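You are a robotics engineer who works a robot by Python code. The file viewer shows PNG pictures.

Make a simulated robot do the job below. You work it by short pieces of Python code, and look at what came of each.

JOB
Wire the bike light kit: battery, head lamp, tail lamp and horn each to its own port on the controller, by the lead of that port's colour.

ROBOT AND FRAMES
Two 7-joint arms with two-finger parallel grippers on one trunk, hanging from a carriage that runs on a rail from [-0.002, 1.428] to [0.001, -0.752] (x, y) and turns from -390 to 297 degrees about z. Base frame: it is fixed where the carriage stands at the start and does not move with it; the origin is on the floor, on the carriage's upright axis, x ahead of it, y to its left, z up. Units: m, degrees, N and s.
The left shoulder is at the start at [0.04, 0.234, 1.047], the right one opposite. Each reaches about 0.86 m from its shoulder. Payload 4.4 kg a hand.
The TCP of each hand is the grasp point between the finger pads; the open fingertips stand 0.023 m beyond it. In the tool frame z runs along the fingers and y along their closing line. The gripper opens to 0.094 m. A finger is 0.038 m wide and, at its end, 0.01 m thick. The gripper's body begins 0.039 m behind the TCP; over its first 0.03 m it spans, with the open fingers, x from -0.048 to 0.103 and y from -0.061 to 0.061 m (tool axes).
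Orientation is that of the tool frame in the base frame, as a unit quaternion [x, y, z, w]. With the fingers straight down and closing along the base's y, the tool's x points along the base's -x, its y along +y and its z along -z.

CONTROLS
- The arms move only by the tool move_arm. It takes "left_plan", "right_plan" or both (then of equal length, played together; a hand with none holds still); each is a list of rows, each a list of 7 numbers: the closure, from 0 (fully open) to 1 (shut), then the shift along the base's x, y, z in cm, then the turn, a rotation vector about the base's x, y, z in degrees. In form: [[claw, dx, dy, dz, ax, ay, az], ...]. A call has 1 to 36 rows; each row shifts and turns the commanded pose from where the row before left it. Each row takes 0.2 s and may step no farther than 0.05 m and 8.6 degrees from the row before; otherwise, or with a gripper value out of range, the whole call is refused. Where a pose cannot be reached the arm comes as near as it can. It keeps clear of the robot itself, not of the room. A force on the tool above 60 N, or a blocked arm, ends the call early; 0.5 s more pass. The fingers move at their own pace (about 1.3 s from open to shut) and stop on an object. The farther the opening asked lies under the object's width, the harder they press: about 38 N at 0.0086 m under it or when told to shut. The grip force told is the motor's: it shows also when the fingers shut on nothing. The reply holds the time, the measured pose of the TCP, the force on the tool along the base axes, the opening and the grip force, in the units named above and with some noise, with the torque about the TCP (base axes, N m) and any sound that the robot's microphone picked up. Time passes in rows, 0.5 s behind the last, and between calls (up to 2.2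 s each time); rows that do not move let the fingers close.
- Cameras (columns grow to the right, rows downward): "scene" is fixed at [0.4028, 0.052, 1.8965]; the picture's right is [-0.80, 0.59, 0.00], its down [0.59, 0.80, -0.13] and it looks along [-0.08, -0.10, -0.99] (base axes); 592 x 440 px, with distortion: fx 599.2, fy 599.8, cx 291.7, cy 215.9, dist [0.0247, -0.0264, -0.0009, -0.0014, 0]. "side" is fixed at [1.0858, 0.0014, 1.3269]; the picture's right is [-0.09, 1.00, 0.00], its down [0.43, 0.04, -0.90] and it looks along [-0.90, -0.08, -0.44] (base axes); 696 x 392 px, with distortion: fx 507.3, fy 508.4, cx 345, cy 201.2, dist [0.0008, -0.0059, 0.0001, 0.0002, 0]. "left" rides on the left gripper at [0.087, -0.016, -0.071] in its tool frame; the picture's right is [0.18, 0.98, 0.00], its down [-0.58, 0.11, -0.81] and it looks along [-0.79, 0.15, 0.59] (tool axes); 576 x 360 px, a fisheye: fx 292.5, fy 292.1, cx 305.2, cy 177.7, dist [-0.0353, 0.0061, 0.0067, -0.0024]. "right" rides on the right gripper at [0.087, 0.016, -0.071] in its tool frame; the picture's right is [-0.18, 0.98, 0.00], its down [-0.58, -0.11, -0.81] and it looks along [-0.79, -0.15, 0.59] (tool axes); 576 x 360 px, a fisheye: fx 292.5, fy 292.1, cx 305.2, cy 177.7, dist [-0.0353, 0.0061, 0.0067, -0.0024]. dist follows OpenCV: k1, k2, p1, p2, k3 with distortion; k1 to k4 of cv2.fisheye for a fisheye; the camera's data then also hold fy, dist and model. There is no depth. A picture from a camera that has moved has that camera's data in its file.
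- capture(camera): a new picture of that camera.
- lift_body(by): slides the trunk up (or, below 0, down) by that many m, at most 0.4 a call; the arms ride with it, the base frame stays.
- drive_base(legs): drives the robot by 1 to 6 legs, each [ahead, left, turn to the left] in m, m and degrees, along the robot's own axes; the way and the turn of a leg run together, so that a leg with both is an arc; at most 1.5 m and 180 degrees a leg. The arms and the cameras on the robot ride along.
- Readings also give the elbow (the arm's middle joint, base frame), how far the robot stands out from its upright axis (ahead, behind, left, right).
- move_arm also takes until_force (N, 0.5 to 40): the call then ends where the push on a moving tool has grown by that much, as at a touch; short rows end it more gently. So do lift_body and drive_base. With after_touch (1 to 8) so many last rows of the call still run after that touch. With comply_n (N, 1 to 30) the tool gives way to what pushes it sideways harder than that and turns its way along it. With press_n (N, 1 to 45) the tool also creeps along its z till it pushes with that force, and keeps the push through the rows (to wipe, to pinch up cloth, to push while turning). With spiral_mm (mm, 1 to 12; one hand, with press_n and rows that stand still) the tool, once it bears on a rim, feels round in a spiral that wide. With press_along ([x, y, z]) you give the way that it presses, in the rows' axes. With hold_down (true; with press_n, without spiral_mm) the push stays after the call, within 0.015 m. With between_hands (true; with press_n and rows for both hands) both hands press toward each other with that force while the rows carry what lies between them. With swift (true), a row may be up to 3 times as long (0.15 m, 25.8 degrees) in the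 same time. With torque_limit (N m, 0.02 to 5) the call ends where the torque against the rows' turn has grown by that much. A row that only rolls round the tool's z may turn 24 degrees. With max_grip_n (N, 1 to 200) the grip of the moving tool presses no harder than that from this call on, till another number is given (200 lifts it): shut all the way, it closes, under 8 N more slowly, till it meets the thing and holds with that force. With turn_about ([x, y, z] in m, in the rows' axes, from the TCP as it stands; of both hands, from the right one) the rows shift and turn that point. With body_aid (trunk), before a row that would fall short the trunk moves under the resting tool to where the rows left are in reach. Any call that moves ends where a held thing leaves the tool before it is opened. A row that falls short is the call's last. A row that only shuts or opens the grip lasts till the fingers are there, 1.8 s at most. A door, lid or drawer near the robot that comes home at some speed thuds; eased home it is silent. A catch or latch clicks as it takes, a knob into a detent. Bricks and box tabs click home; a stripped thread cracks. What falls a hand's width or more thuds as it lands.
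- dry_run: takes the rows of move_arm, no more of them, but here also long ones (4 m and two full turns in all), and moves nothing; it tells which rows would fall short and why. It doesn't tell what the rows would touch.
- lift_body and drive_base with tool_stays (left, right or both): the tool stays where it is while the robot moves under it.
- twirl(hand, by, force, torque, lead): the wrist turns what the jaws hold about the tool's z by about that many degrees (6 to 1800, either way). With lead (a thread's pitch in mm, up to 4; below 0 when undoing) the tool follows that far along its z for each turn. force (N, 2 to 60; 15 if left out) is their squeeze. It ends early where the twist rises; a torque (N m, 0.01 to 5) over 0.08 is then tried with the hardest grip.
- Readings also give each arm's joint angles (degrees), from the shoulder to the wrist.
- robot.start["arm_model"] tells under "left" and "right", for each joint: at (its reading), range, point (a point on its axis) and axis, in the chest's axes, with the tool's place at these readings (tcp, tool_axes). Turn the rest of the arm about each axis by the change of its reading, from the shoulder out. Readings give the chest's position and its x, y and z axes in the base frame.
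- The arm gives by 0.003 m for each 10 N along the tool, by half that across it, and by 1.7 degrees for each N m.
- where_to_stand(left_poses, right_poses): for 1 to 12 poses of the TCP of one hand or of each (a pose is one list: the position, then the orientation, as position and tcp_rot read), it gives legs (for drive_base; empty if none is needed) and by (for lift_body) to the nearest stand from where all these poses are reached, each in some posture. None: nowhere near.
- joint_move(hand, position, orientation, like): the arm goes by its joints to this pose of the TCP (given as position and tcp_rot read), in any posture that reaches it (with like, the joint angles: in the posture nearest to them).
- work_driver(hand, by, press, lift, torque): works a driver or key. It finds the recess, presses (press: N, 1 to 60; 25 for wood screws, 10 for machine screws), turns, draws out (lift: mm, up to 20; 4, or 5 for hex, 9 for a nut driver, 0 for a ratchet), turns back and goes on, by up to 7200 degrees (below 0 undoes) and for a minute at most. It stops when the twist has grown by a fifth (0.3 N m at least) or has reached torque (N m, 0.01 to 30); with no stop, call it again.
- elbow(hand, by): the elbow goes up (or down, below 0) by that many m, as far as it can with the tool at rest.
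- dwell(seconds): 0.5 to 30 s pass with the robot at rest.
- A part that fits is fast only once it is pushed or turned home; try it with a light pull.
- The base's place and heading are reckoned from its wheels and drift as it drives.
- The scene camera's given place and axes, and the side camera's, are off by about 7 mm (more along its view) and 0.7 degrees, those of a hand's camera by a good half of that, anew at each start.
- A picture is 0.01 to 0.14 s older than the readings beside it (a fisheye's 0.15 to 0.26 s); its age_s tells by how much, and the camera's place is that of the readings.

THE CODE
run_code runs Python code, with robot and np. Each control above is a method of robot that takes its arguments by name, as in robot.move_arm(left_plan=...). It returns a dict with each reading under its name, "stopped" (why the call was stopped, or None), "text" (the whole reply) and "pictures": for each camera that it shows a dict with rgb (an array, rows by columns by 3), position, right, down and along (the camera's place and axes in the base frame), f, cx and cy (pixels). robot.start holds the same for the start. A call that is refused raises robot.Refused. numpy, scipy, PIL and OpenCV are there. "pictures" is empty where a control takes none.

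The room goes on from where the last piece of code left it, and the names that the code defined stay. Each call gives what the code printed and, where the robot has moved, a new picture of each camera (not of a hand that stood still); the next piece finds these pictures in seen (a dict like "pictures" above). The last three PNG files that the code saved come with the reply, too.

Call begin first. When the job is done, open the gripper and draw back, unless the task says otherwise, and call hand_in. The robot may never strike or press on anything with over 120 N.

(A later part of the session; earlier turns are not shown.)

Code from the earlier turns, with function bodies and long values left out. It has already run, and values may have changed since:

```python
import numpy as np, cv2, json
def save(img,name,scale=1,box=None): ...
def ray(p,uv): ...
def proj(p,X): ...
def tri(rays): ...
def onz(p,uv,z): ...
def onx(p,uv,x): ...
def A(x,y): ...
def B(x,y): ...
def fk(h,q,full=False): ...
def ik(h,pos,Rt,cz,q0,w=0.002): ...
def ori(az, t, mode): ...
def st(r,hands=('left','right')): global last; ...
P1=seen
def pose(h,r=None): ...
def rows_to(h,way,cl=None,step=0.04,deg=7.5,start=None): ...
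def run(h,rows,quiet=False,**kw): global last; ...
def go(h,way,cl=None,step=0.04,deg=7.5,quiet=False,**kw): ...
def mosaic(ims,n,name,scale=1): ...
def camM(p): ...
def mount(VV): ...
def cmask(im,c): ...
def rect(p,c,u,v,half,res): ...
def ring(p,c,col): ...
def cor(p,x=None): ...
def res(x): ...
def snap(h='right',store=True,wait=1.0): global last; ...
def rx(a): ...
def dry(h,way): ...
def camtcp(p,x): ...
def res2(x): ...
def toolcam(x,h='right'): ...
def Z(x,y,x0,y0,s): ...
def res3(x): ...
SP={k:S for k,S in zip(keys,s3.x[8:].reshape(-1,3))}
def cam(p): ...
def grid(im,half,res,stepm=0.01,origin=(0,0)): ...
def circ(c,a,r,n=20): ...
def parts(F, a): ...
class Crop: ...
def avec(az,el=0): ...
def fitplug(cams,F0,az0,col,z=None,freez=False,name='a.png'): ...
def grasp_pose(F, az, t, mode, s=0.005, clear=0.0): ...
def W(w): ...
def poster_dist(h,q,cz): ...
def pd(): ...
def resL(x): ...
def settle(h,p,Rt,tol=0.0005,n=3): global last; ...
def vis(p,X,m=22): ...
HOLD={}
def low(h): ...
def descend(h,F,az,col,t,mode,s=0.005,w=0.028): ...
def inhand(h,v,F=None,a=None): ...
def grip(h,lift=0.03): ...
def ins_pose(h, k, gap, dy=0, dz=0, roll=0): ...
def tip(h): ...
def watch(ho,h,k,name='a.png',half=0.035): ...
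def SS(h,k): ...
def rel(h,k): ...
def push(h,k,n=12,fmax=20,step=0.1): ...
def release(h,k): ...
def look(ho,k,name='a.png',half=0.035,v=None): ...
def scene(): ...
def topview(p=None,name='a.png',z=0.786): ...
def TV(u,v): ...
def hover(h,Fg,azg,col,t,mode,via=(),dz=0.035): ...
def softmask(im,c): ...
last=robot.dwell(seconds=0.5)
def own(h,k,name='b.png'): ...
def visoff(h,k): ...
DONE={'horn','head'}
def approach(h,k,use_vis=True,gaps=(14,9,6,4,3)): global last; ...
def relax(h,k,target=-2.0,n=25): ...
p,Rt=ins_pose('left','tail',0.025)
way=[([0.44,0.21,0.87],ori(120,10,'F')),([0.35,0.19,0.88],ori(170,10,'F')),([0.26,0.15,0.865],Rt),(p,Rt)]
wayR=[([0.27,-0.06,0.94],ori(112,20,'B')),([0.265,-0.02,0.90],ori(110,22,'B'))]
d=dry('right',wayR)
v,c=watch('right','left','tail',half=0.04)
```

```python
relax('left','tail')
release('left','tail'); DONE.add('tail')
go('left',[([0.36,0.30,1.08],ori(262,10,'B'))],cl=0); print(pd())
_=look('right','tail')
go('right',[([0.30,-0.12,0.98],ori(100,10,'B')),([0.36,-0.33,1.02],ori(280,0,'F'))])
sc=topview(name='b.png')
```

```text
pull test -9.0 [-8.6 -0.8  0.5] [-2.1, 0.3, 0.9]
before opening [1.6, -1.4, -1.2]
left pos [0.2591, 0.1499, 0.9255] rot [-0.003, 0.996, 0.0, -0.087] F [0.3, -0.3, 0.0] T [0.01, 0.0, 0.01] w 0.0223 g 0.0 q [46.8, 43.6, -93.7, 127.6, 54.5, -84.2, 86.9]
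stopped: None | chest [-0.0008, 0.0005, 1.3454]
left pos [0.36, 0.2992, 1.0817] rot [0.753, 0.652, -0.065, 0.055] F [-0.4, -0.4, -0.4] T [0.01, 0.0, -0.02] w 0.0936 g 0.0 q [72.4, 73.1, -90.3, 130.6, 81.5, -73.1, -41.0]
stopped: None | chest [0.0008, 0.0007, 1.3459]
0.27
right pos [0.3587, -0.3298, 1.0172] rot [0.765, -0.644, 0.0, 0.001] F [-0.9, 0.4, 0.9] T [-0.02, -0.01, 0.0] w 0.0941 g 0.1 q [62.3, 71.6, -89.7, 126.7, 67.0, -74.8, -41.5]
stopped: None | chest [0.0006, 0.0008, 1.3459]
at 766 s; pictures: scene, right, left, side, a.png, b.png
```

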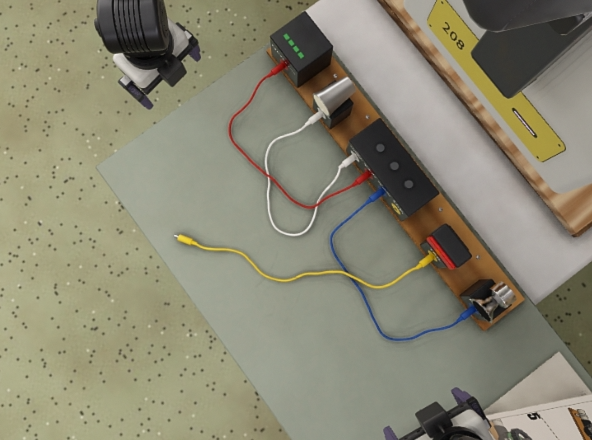

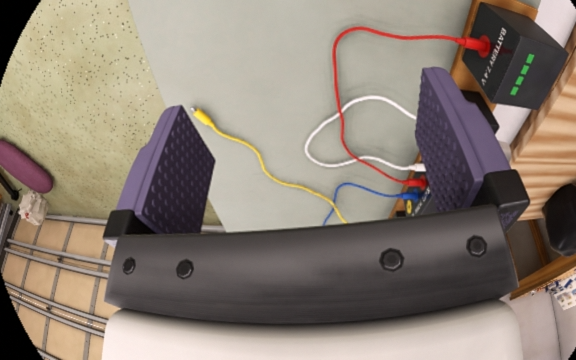

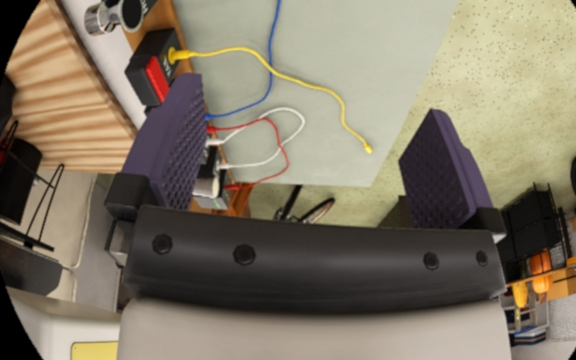

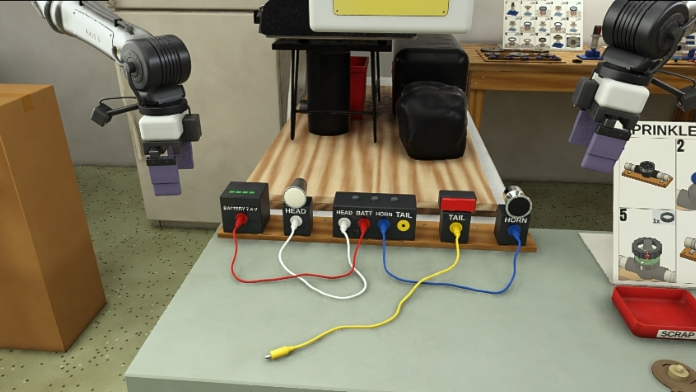

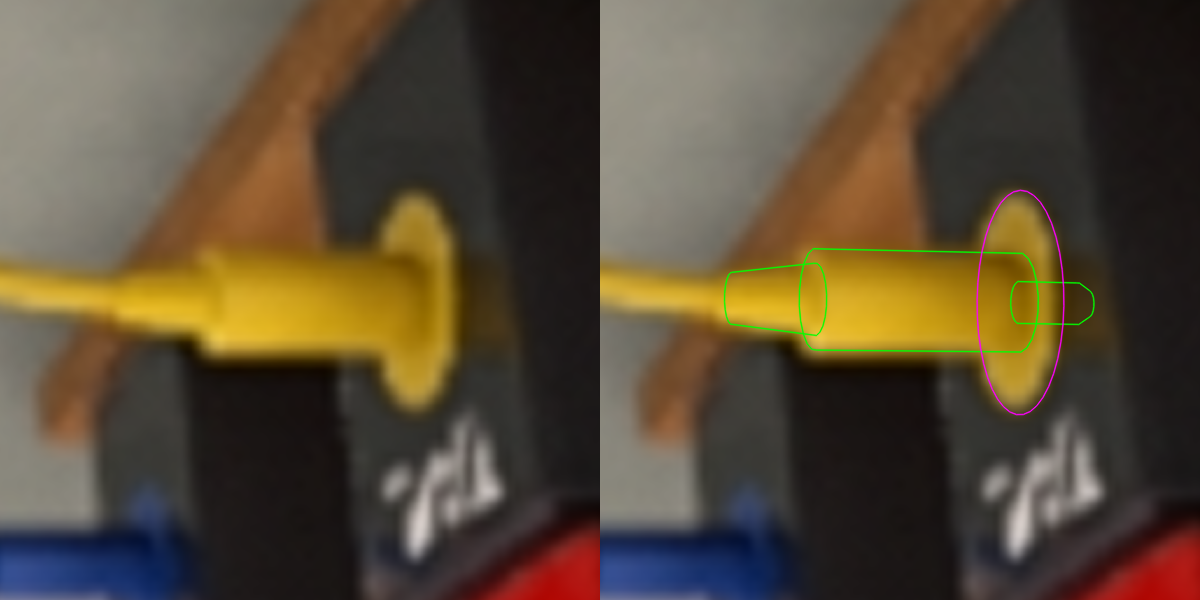

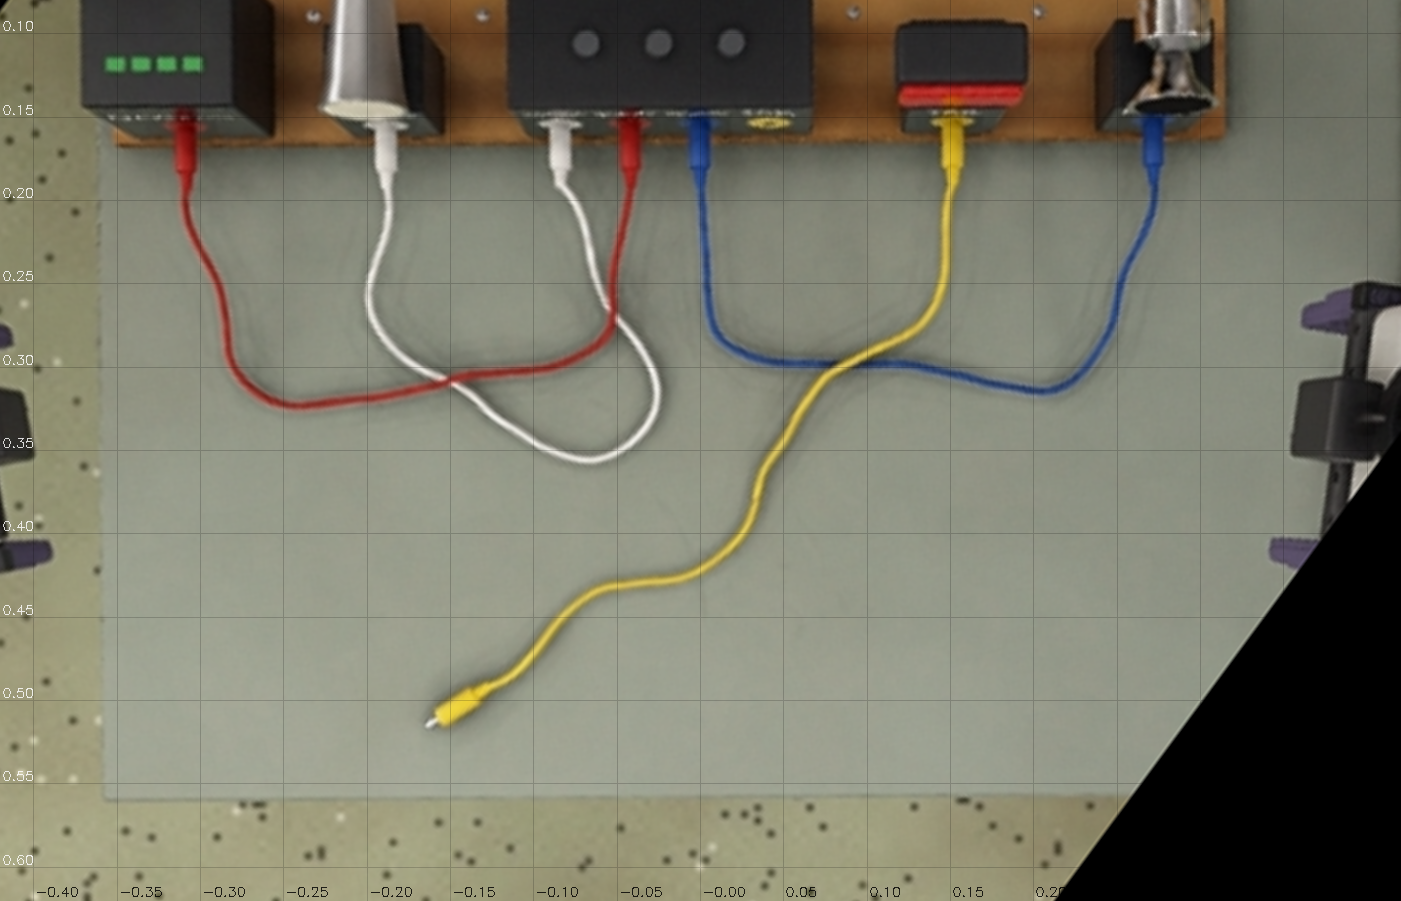

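```python
F,az=hover('right',TV(438,719)+[0.001,0.004,0],301,'yellow',8,'F')
F,az=descend('right',F,az,'yellow',8,'F',s=0.006)
if abs(HOLD['right']['F'][1])<0.003 and low('right')<0.782: grip('right',0.02)
```

```text
every row is in reach
right pos [0.5004, -0.1314, 0.8422] rot [0.87, -0.489, 0.058, 0.032] F [-0.4, 0.9, -0.4] T [0.01, -0.02, 0.02] w 0.0282 g 0.0 q [57.8, 24.2, -98.5, 79.6, 55.7, -69.2, -54.7]
stopped: None | chest [0.0006, 0.0009, 1.3461]
[ 0.5087 -0.1555  0.7861] 302.3
refit [ 0.5089 -0.1559  0.7861] 302.4
settle [-1.8335 -0.5719 -0.8205]
right pos [0.4929, -0.1325, 0.8062] rot [0.874, -0.482, 0.061, 0.032] F [-0.9, 0.3, 0.2] T [-0.01, -0.01, -0.05] w 0.0282 g 0.1 q [54.6, 22.5, -99.3, 75.1, 53.4, -65.6, -56.1]
stopped: stopped in row 8 (right hand): the force on the tool changed by as much as was asked; the commanded pose now lies on the row's line, as far along as the tool got | chest [0.0006, 0.0008, 1.346]
lowest 0.7808 F [0.3, 0.9, -0.4]
in tool [ 0.0257 -0.0014  0.0232] [ 0.9905 -0.0105  0.1374] sticks out 0.0066
right pos [0.4931, -0.132, 0.805] rot [0.874, -0.482, 0.061, 0.032] F [0.9, 0.7, 0.3] T [-0.04, -0.04, -0.05] w 0.0105 g 37.5 q [54.7, 22.5, -99.3, 74.9, 53.4, -65.5, -56.2]
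stopped: None | chest [0.0006, 0.0008, 1.346]
right pos [0.4936, -0.1321, 0.8249] rot [0.874, -0.482, 0.062, 0.031] F [0.1, -0.6, 0.7] T [-0.03, -0.03, 0.02] w 0.0105 g 38.8 q [56.0, 23.9, -98.8, 78.6, 53.7, -67.7, -55.2]
stopped: None | chest [0.0006, 0.0007, 1.3461]
at 783 s; pictures: scene, right, side, c.png, a.png, b.png
```

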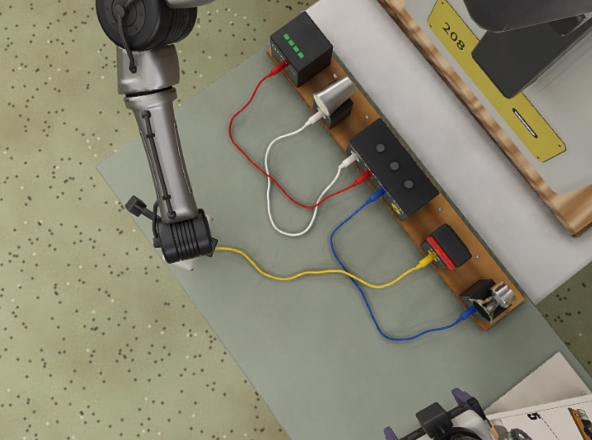

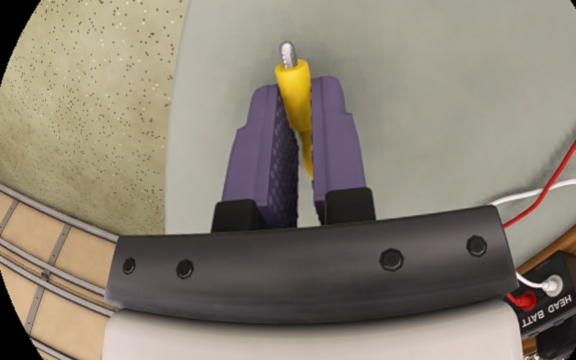

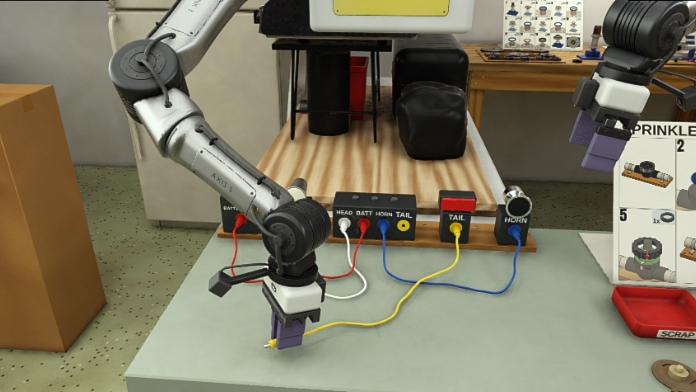

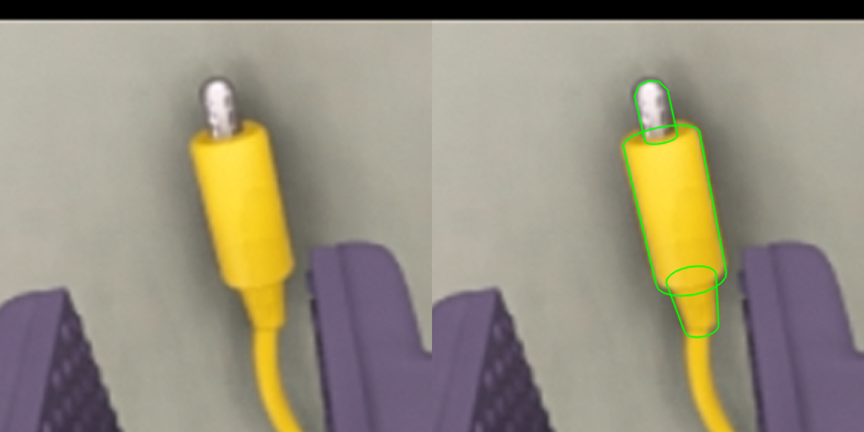

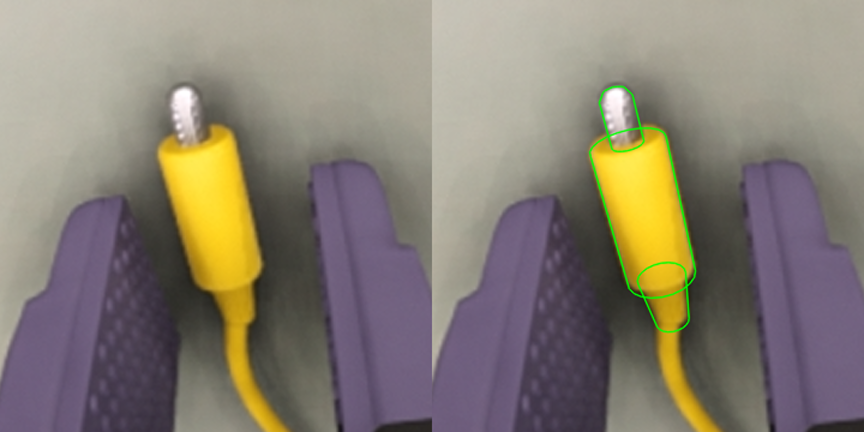

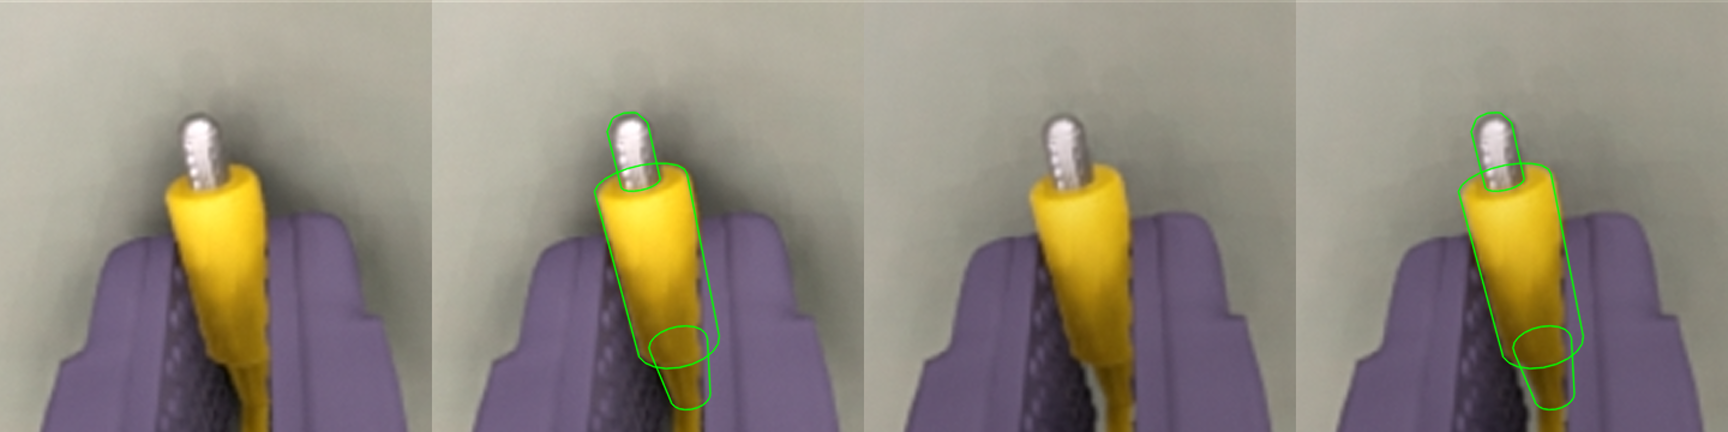

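```python
p,Rt=ins_pose('right','ctail',0.025); print(p)
way=[([0.44,-0.07,0.88],ori(270,8,'F')),([0.35,0.0,0.91],ori(215,8,'F')),([0.26,0.046,0.88],Rt),(p,Rt)]
d=dry('right',way+[ins_pose('right','ctail',-0.012)])
go('right',way,step=0.012,deg=5,until_force=6)
wayL=[([0.31,0.24,0.96],ori(248,20,'B')),([0.285,0.21,0.91],ori(245,22,'B'))]
d=dry('left',wayL)
if 'every' in d['text']:
    for w in wayL: go('left',[w],cl=0,quiet=True); print(pd())
v,c=watch('left','right','ctail',half=0.05); print(rel('right','ctail'))
v=snap('right',store=False); save(inhand('right',v),'b.png')
```

```text
[0.2276 0.0442 0.8467]
every row is in reach
right pos [0.2268, 0.0433, 0.8472] rot [-0.005, 0.997, -0.004, -0.071] F [-0.6, -0.2, -0.3] T [-0.01, 0.03, 0.01] w 0.0105 g 37.6 q [24.8, 11.4, -82.1, 103.0, 34.4, -96.0, 84.0]
stopped: None | chest [0.0005, 0.0008, 1.3457]
every row is in reach
0.213
0.187
[24.5 -1.3  0.9]
at 803 s; pictures: scene, right, left, side, a.png, b.png
```

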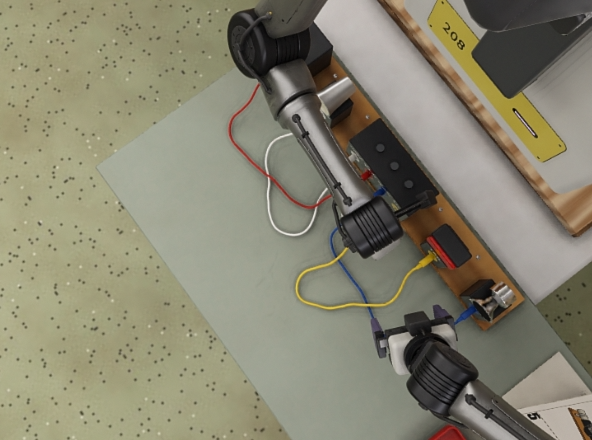

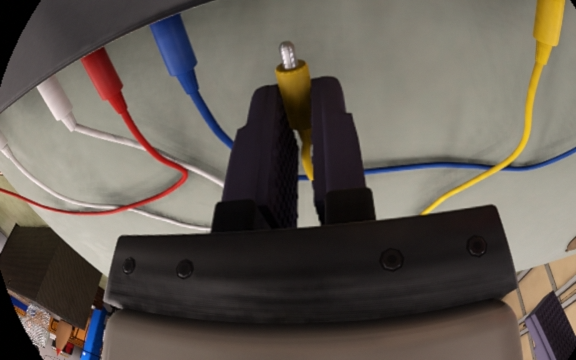

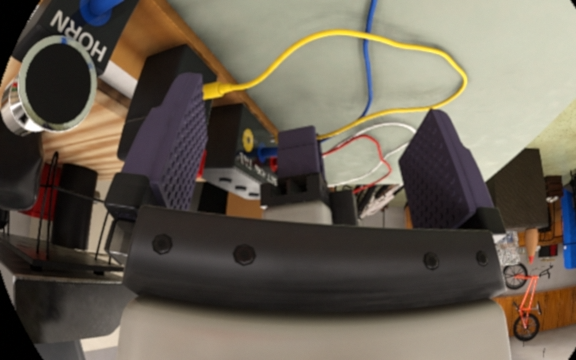

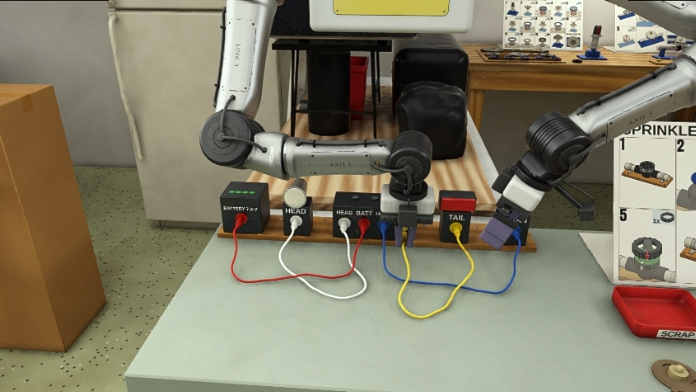

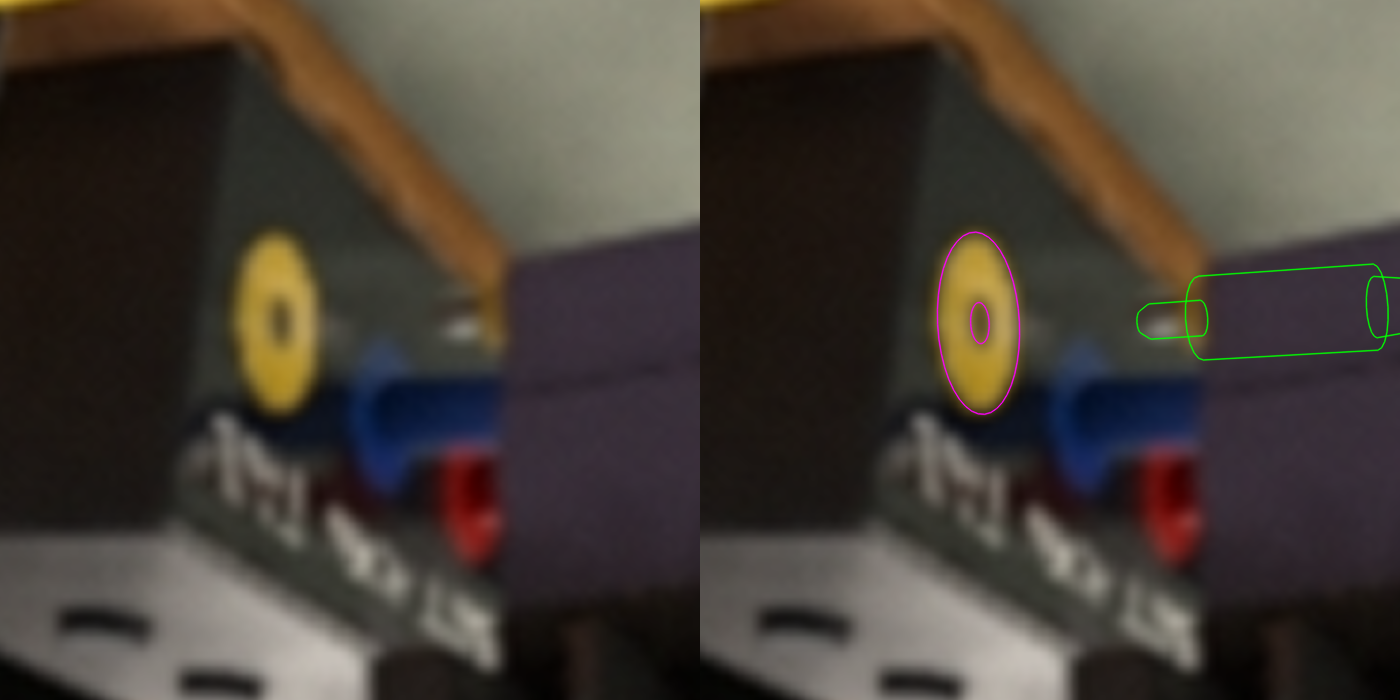

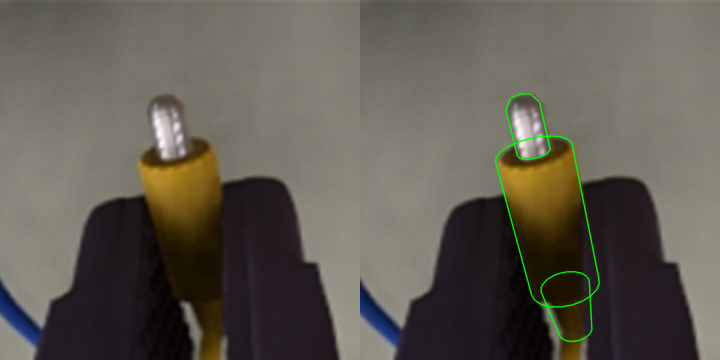

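```python
print(last['right_elbow'])
r=robot.elbow(hand='right',by=0.05); st(r,('right',)); print(r['right_elbow'])
approach('right','ctail',use_vis=False,gaps=(17,11,6)); print(last['right_elbow'])
v,c=watch('left','right','ctail',half=0.04)
```

```text
[0.1997, -0.2775, 1.0103]
right pos [0.2271, 0.0436, 0.8475] rot [-0.004, 0.998, -0.002, -0.07] F [-0.9, -0.1, -1.0] T [0.0, -0.02, 0.02] w 0.0105 g 37.8 q [39.8, 11.2, -98.9, 102.9, 45.6, -85.1, 96.8]
stopped: None | chest [0.0001, 0.0002, 1.3455]
[0.2742, -0.2774, 1.059]
gap [24.8 -0.2  1.5] rings 0 [0. 0. 0.]
gap [17.4  0.5  0.1] rings 0 [0. 0. 0.]
gap [10.8  0.8  0.1] rings 0 [0. 0. 0.]
final [ 4.7 -1.7  0.9]
right pos [0.1979, 0.0439, 0.8471] rot [0.0, 0.998, -0.003, -0.069] F [0.4, -0.3, -0.8] T [-0.01, -0.01, 0.03] w 0.0105 g 38.0 q [37.9, 11.3, -100.5, 105.7, 43.1, -86.3, 100.5]
stopped: stopped in row 13 (right hand): the force on the tool changed by as much as was asked; the commanded pose now lies on the row's line, as far along as the tool got | chest [0.0005, -0.0009, 1.3459]
at resistance [-4.7 -0.4  0.4] [0.4, -0.3, -0.8] [-0.01, -0.01, 0.03]
[0.265, -0.2771, 1.0495]
at 813 s; pictures: scene, right, side, a.png
```

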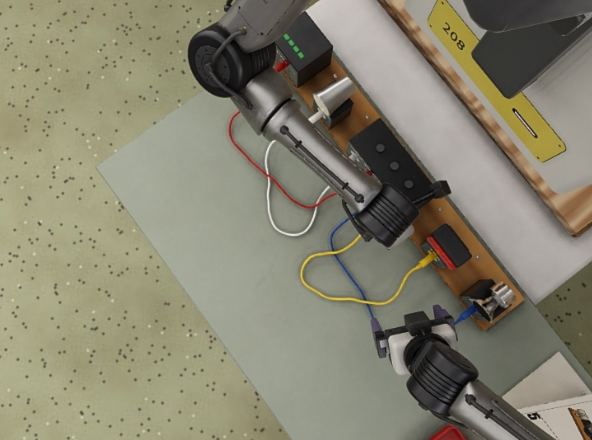

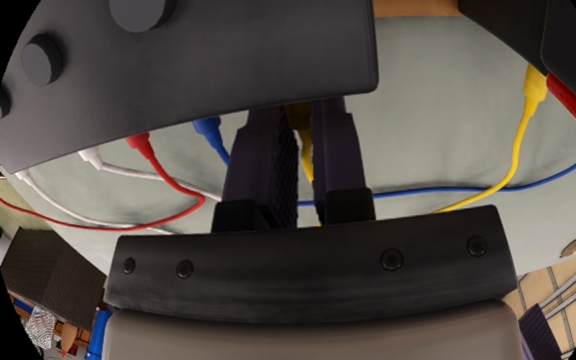

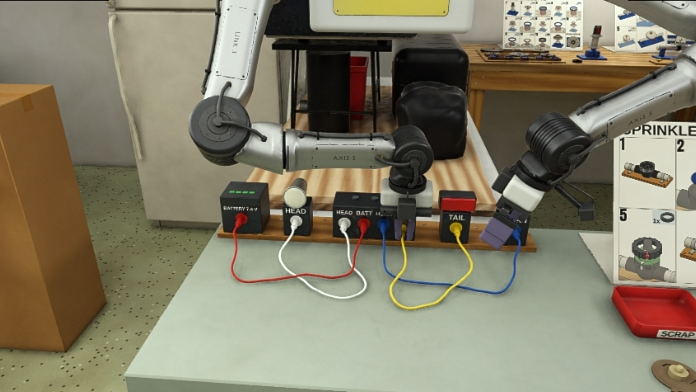

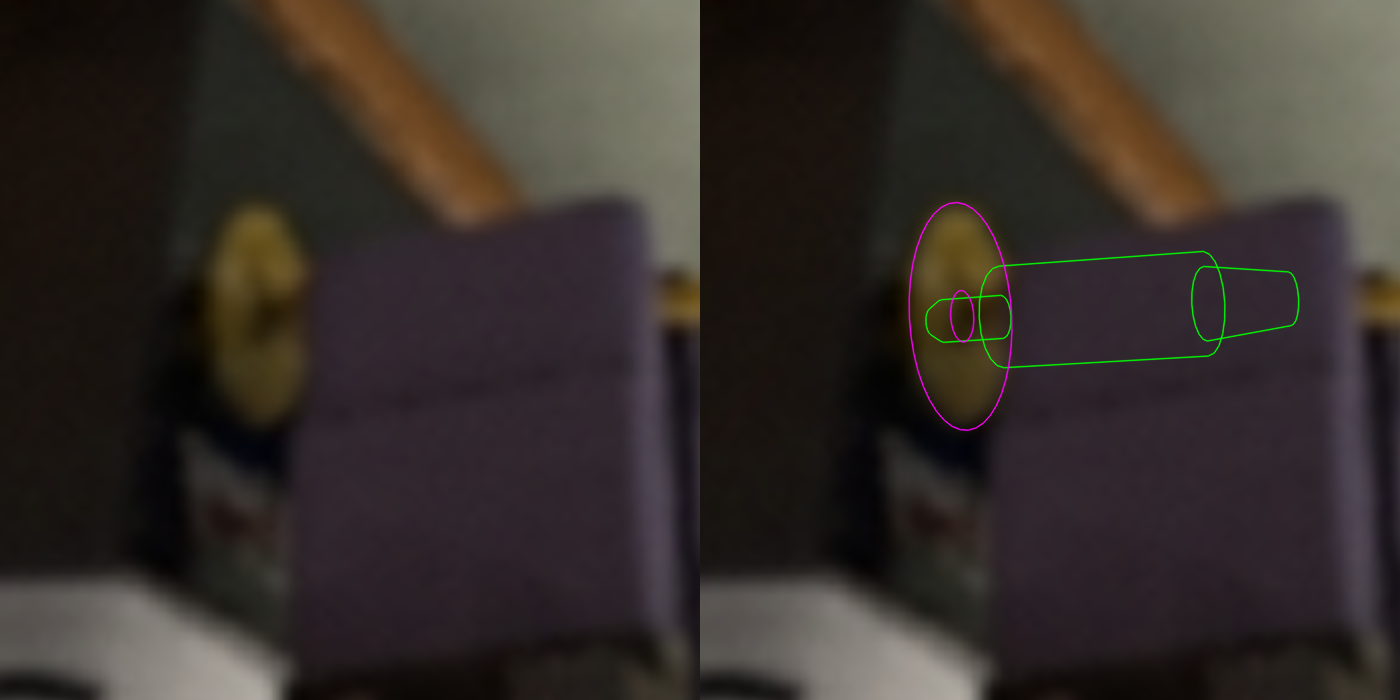

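```python
r=push('right','ctail',20,15)
```

```text
[-4.7 -0.4  0.3] [1.6, -0.2, -0.6] [0.03, -0.04, -0.01] 0.0105
[-4.7 -0.4  0.3] [2.5, 0.6, 0.4] [0.03, -0.04, -0.04] 0.0105
[-4.7 -0.4  0.4] [4.6, 0.7, -0.8] [-0.02, -0.11, -0.02] 0.0105
[-5.  -0.3  0.3] [6.7, 0.3, 1.8] [0.02, -0.06, -0.04] 0.0105
[-4.8 -0.1  0.1] [7.6, 0.1, -1.0] [0.01, -0.14, -0.04] 0.0105
[-5.  -0.1  0.1] [8.1, 0.4, 1.5] [0.02, -0.11, 0.01] 0.0105
[-4.1 -0.7  0.3] [9.6, 1.0, 0.3] [-0.01, -0.15, -0.02] 0.0105
[-4.2 -0.7  0.3] [9.2, 0.2, 1.7] [-0.03, -0.13, -0.02] 0.0105
[-8.9  0.1  0.6] [7.8, 1.1, 1.5] [0.03, -0.11, -0.08] 0.0105
  >> heard: snap
[-9.4  0.1  0.6] [8.6, 1.5, 1.2] [0.02, -0.1, -0.05] 0.0105
[-8.6 -1.4  0.4] [7.8, 1.0, 0.4] [-0.01, -0.1, -0.05] 0.0105
[-8.9 -1.3  0.4] [10.2, 1.0, 0.3] [0.03, -0.15, -0.06] 0.0105
[-8.9 -1.2  0.4] [12.3, 0.5, 1.1] [0.06, -0.2, -0.03] 0.0105
[-8.8 -1.3  0.3] [13.5, 0.1, 1.4] [-0.05, -0.18, -0.02] 0.0105
[-8.8 -1.3  0.3] [13.2, -0.1, 0.5] [0.02, -0.18, 0.01] 0.0105
[-8.9 -1.3  0.3] [15.9, 0.3, 0.9] [0.01, -0.21, 0.01] 0.0105
at 827 s; pictures: scene, right, left, side
```

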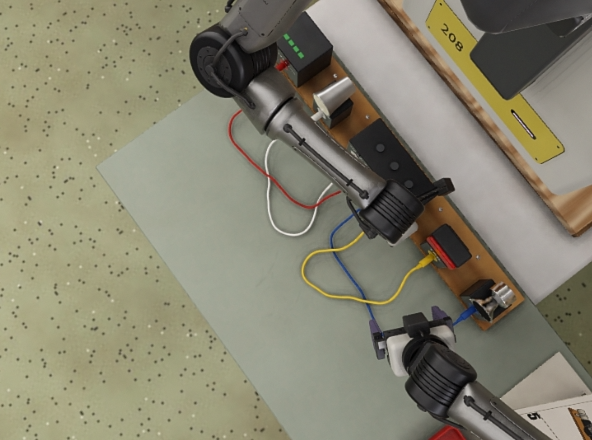

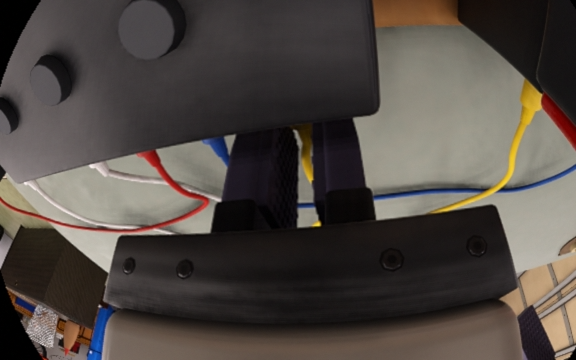

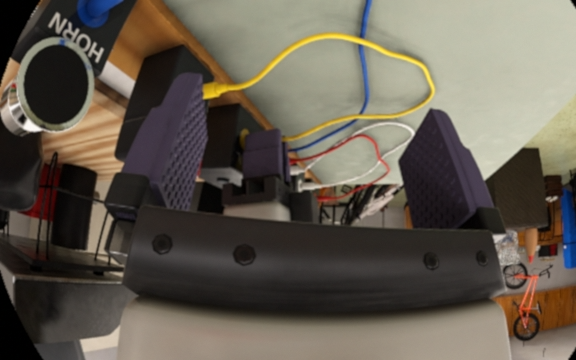

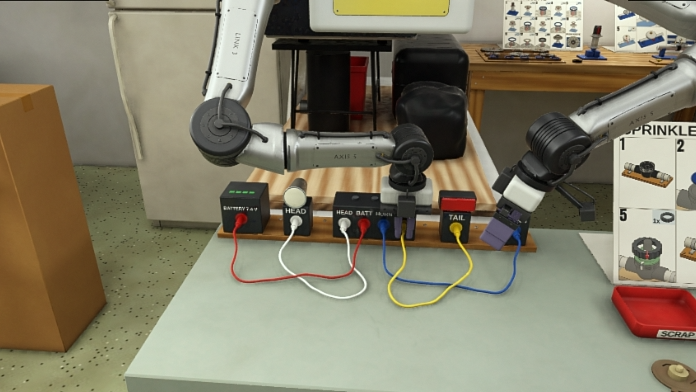

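```python
relax('right','ctail')
release('right','ctail'); DONE.add('ctail')
go('left',[([0.38,0.28,1.08],ori(250,10,'B')),([0.46,0.40,1.22],ori(180,0,'F'))],cl=0); print(pd())
go('right',[([0.27,0.04,0.97],ori(180,0,'F')),([0.27,0.04,0.97],ori(270,0,'F')),([0.22,0.04,0.975],ori(180,0,'B'))],cl=0)
ims=[]
for y,ks in((0.17,('tail','horn')),(-0.02,('chead','cbatt','chorn','ctail')),(-0.23,('batt','head'))):
    w=[([0.20,y,0.975],ori(180,-8,'B'))]
    d=dry('right',w)
    if 'every' not in d['text']: continue
    go('right',w,quiet=True); v=snap('right',store=False)
    for k in ks:
        c=Crop(cam(v),SP[k]+[0.012,0,0],half=0.03,N=400); im=c.im[::-1,::-1].copy(); cv2.putText(im,k,(5,390),0,0.8,(0,255,255),2); ims.append(im)
mosaic(ims,4,'a.png')
```

```text
pull test -8.9 [-8.8 -1.3  0.5] [-3.2, -0.2, 0.8]
before opening [1.1, 2.7, 0.0]
right pos [0.2556, 0.0414, 0.9258] rot [0.001, 0.998, -0.002, -0.069] F [0.0, -0.8, -0.8] T [-0.01, 0.01, -0.01] w 0.0225 g 0.1 q [45.2, 12.2, -92.8, 111.1, 52.6, -93.4, 98.8]
stopped: None | chest [-0.0, -0.0, 1.3457]
left pos [0.4585, 0.4002, 1.2202] rot [-0.001, 1.0, 0.001, 0.003] F [1.3, 0.4, 0.0] T [0.02, -0.02, 0.02] w 0.0936 g 0.2 q [87.9, 71.6, -82.2, 110.6, 91.2, -95.6, 39.2]
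stopped: None | chest [0.0004, -0.0004, 1.3505]
0.308
right pos [0.2219, 0.0413, 0.9736] rot [1.0, 0.004, 0.0, 0.0] F [-0.4, 0.7, -0.1] T [-0.04, 0.0, -0.01] w 0.0938 g 0.0 q [78.6, -1.2, -122.6, 122.5, 61.5, -70.3, -48.4]
stopped: None | chest [0.0004, -0.0004, 1.3504]
every row is in reach
every row is in reach
right hand would fall short: row 2, 3 (row 2: joint 4 at its end (1 is at the shoulder); short by 0.04 m and 0.0 degrees; the last pose is in reach with the trunk moved by 0.05 m; with body_aid the robot looks for a place from which the rows are in reach)
at 860 s; pictures: scene, right, left, side, a.png
```

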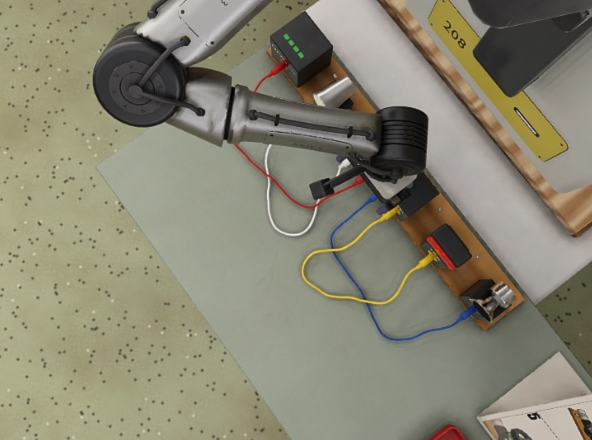

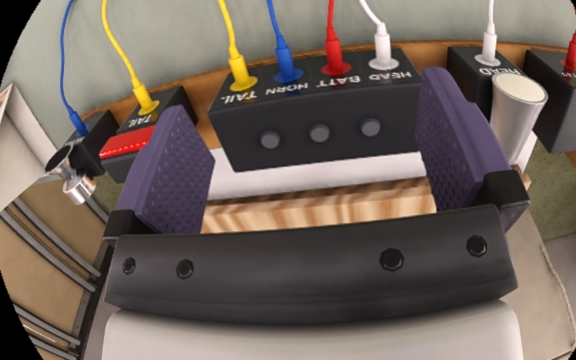

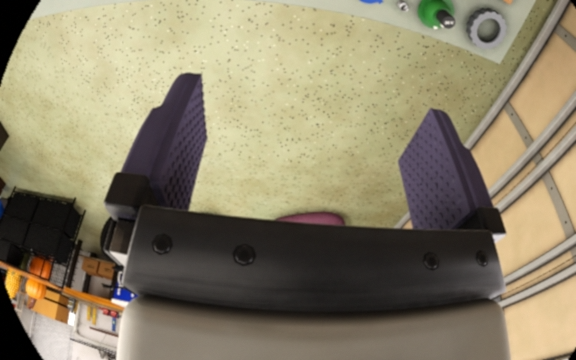

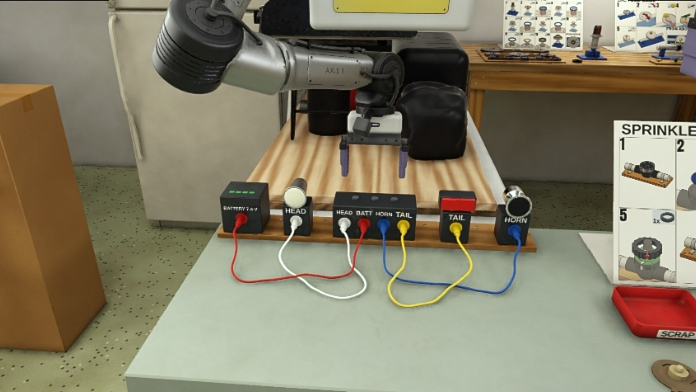

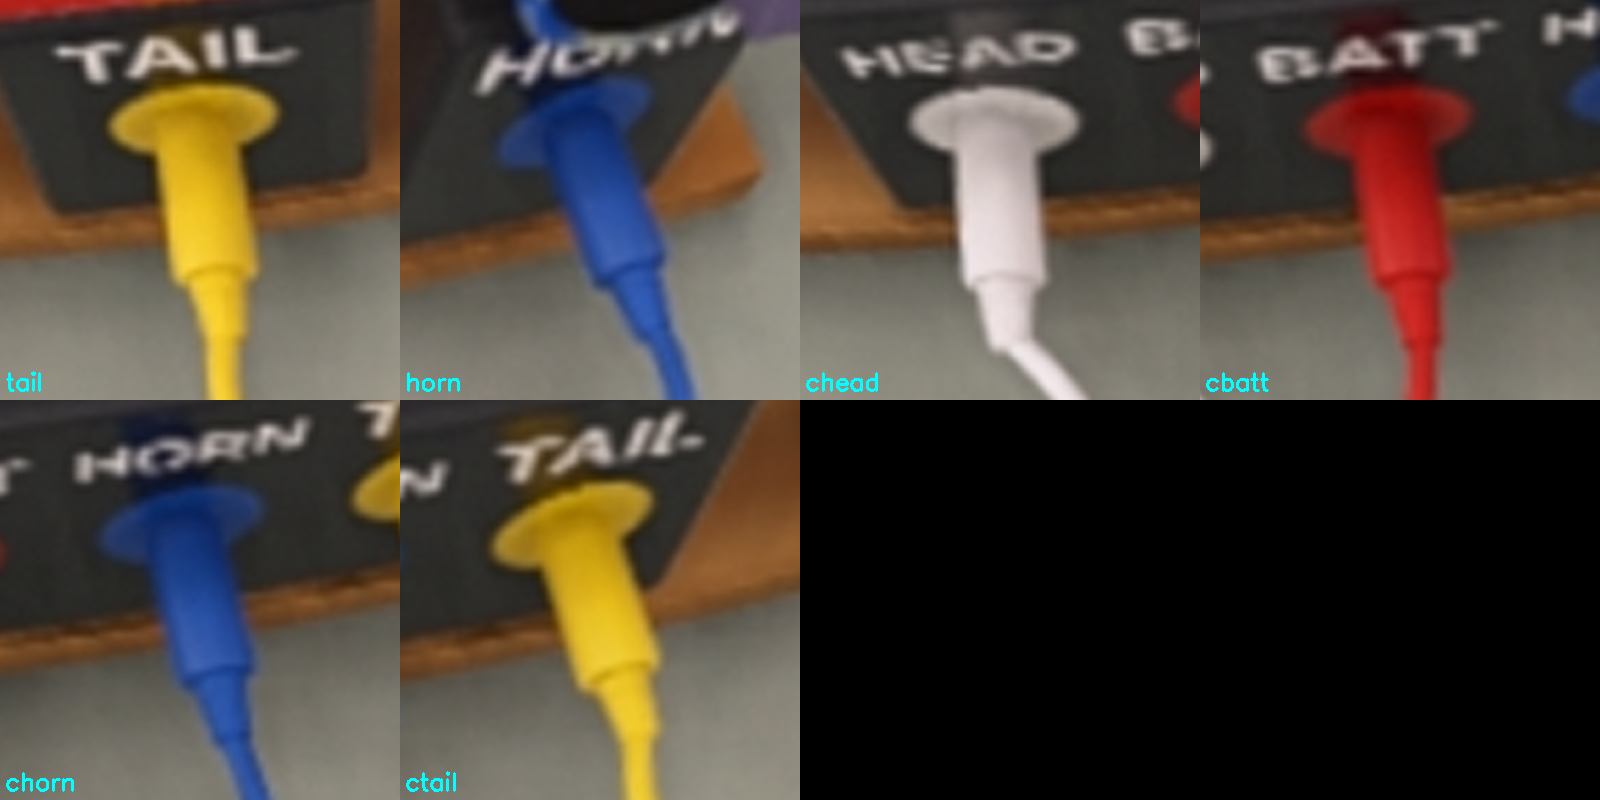

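```python
w=[([0.27,-0.10,0.96],ori(180,0,'B')),([0.26,-0.23,0.925],ori(180,5,'B'))]
d=dry('right',w)
if 'every' in d['text']:
    go('right',w,quiet=True); v=snap('right',store=False)
    save(np.vstack([look('right',k,name=None,v=v) for k in('batt','head')])[::-1,::-1].copy(),'a.png',0.7)
go('right',[([0.36,-0.30,1.05],ori(270,0,'F')),([0.46,-0.40,1.22],ori(180,0,'F'))],cl=0)
r=robot.dwell(seconds=3); st(r)
sc=topview(name='b.png'); sd=robot.capture(camera='side')['pictures']['side']
save(np.vstack([P1['side']['rgb'][100:,120:],sd['rgb'][100:,120:]]),'c.png',2)
```

```text
every row is in reach
right pos [0.4575, -0.3989, 1.2226] rot [0.001, 1.0, -0.002, 0.003] F [-0.2, -0.1, -0.3] T [-0.03, 0.03, 0.02] w 0.0938 g 0.1 q [95.7, 71.7, -91.2, 111.2, 92.8, -93.2, 39.6]
stopped: None | chest [0.0003, -0.0003, 1.351]
left pos [0.4588, 0.4006, 1.2193] rot [0.0, 1.0, 0.001, 0.003] F [0.4, 0.4, -0.2] T [0.02, -0.04, 0.02] w 0.0936 g 0.0 q [87.2, 71.6, -81.4, 110.7, 91.0, -95.8, 39.1]
right pos [0.4576, -0.399, 1.2227] rot [0.002, 1.0, -0.002, 0.003] F [0.2, -0.8, -0.6] T [-0.01, -0.02, 0.0] w 0.0938 g 0.1 q [95.7, 71.7, -91.1, 111.1, 92.9, -93.3, 39.6]
stopped: None | chest [0.0004, -0.0004, 1.351]
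at 871 s; pictures: scene, right, side, a.png, b.png, c.png
```

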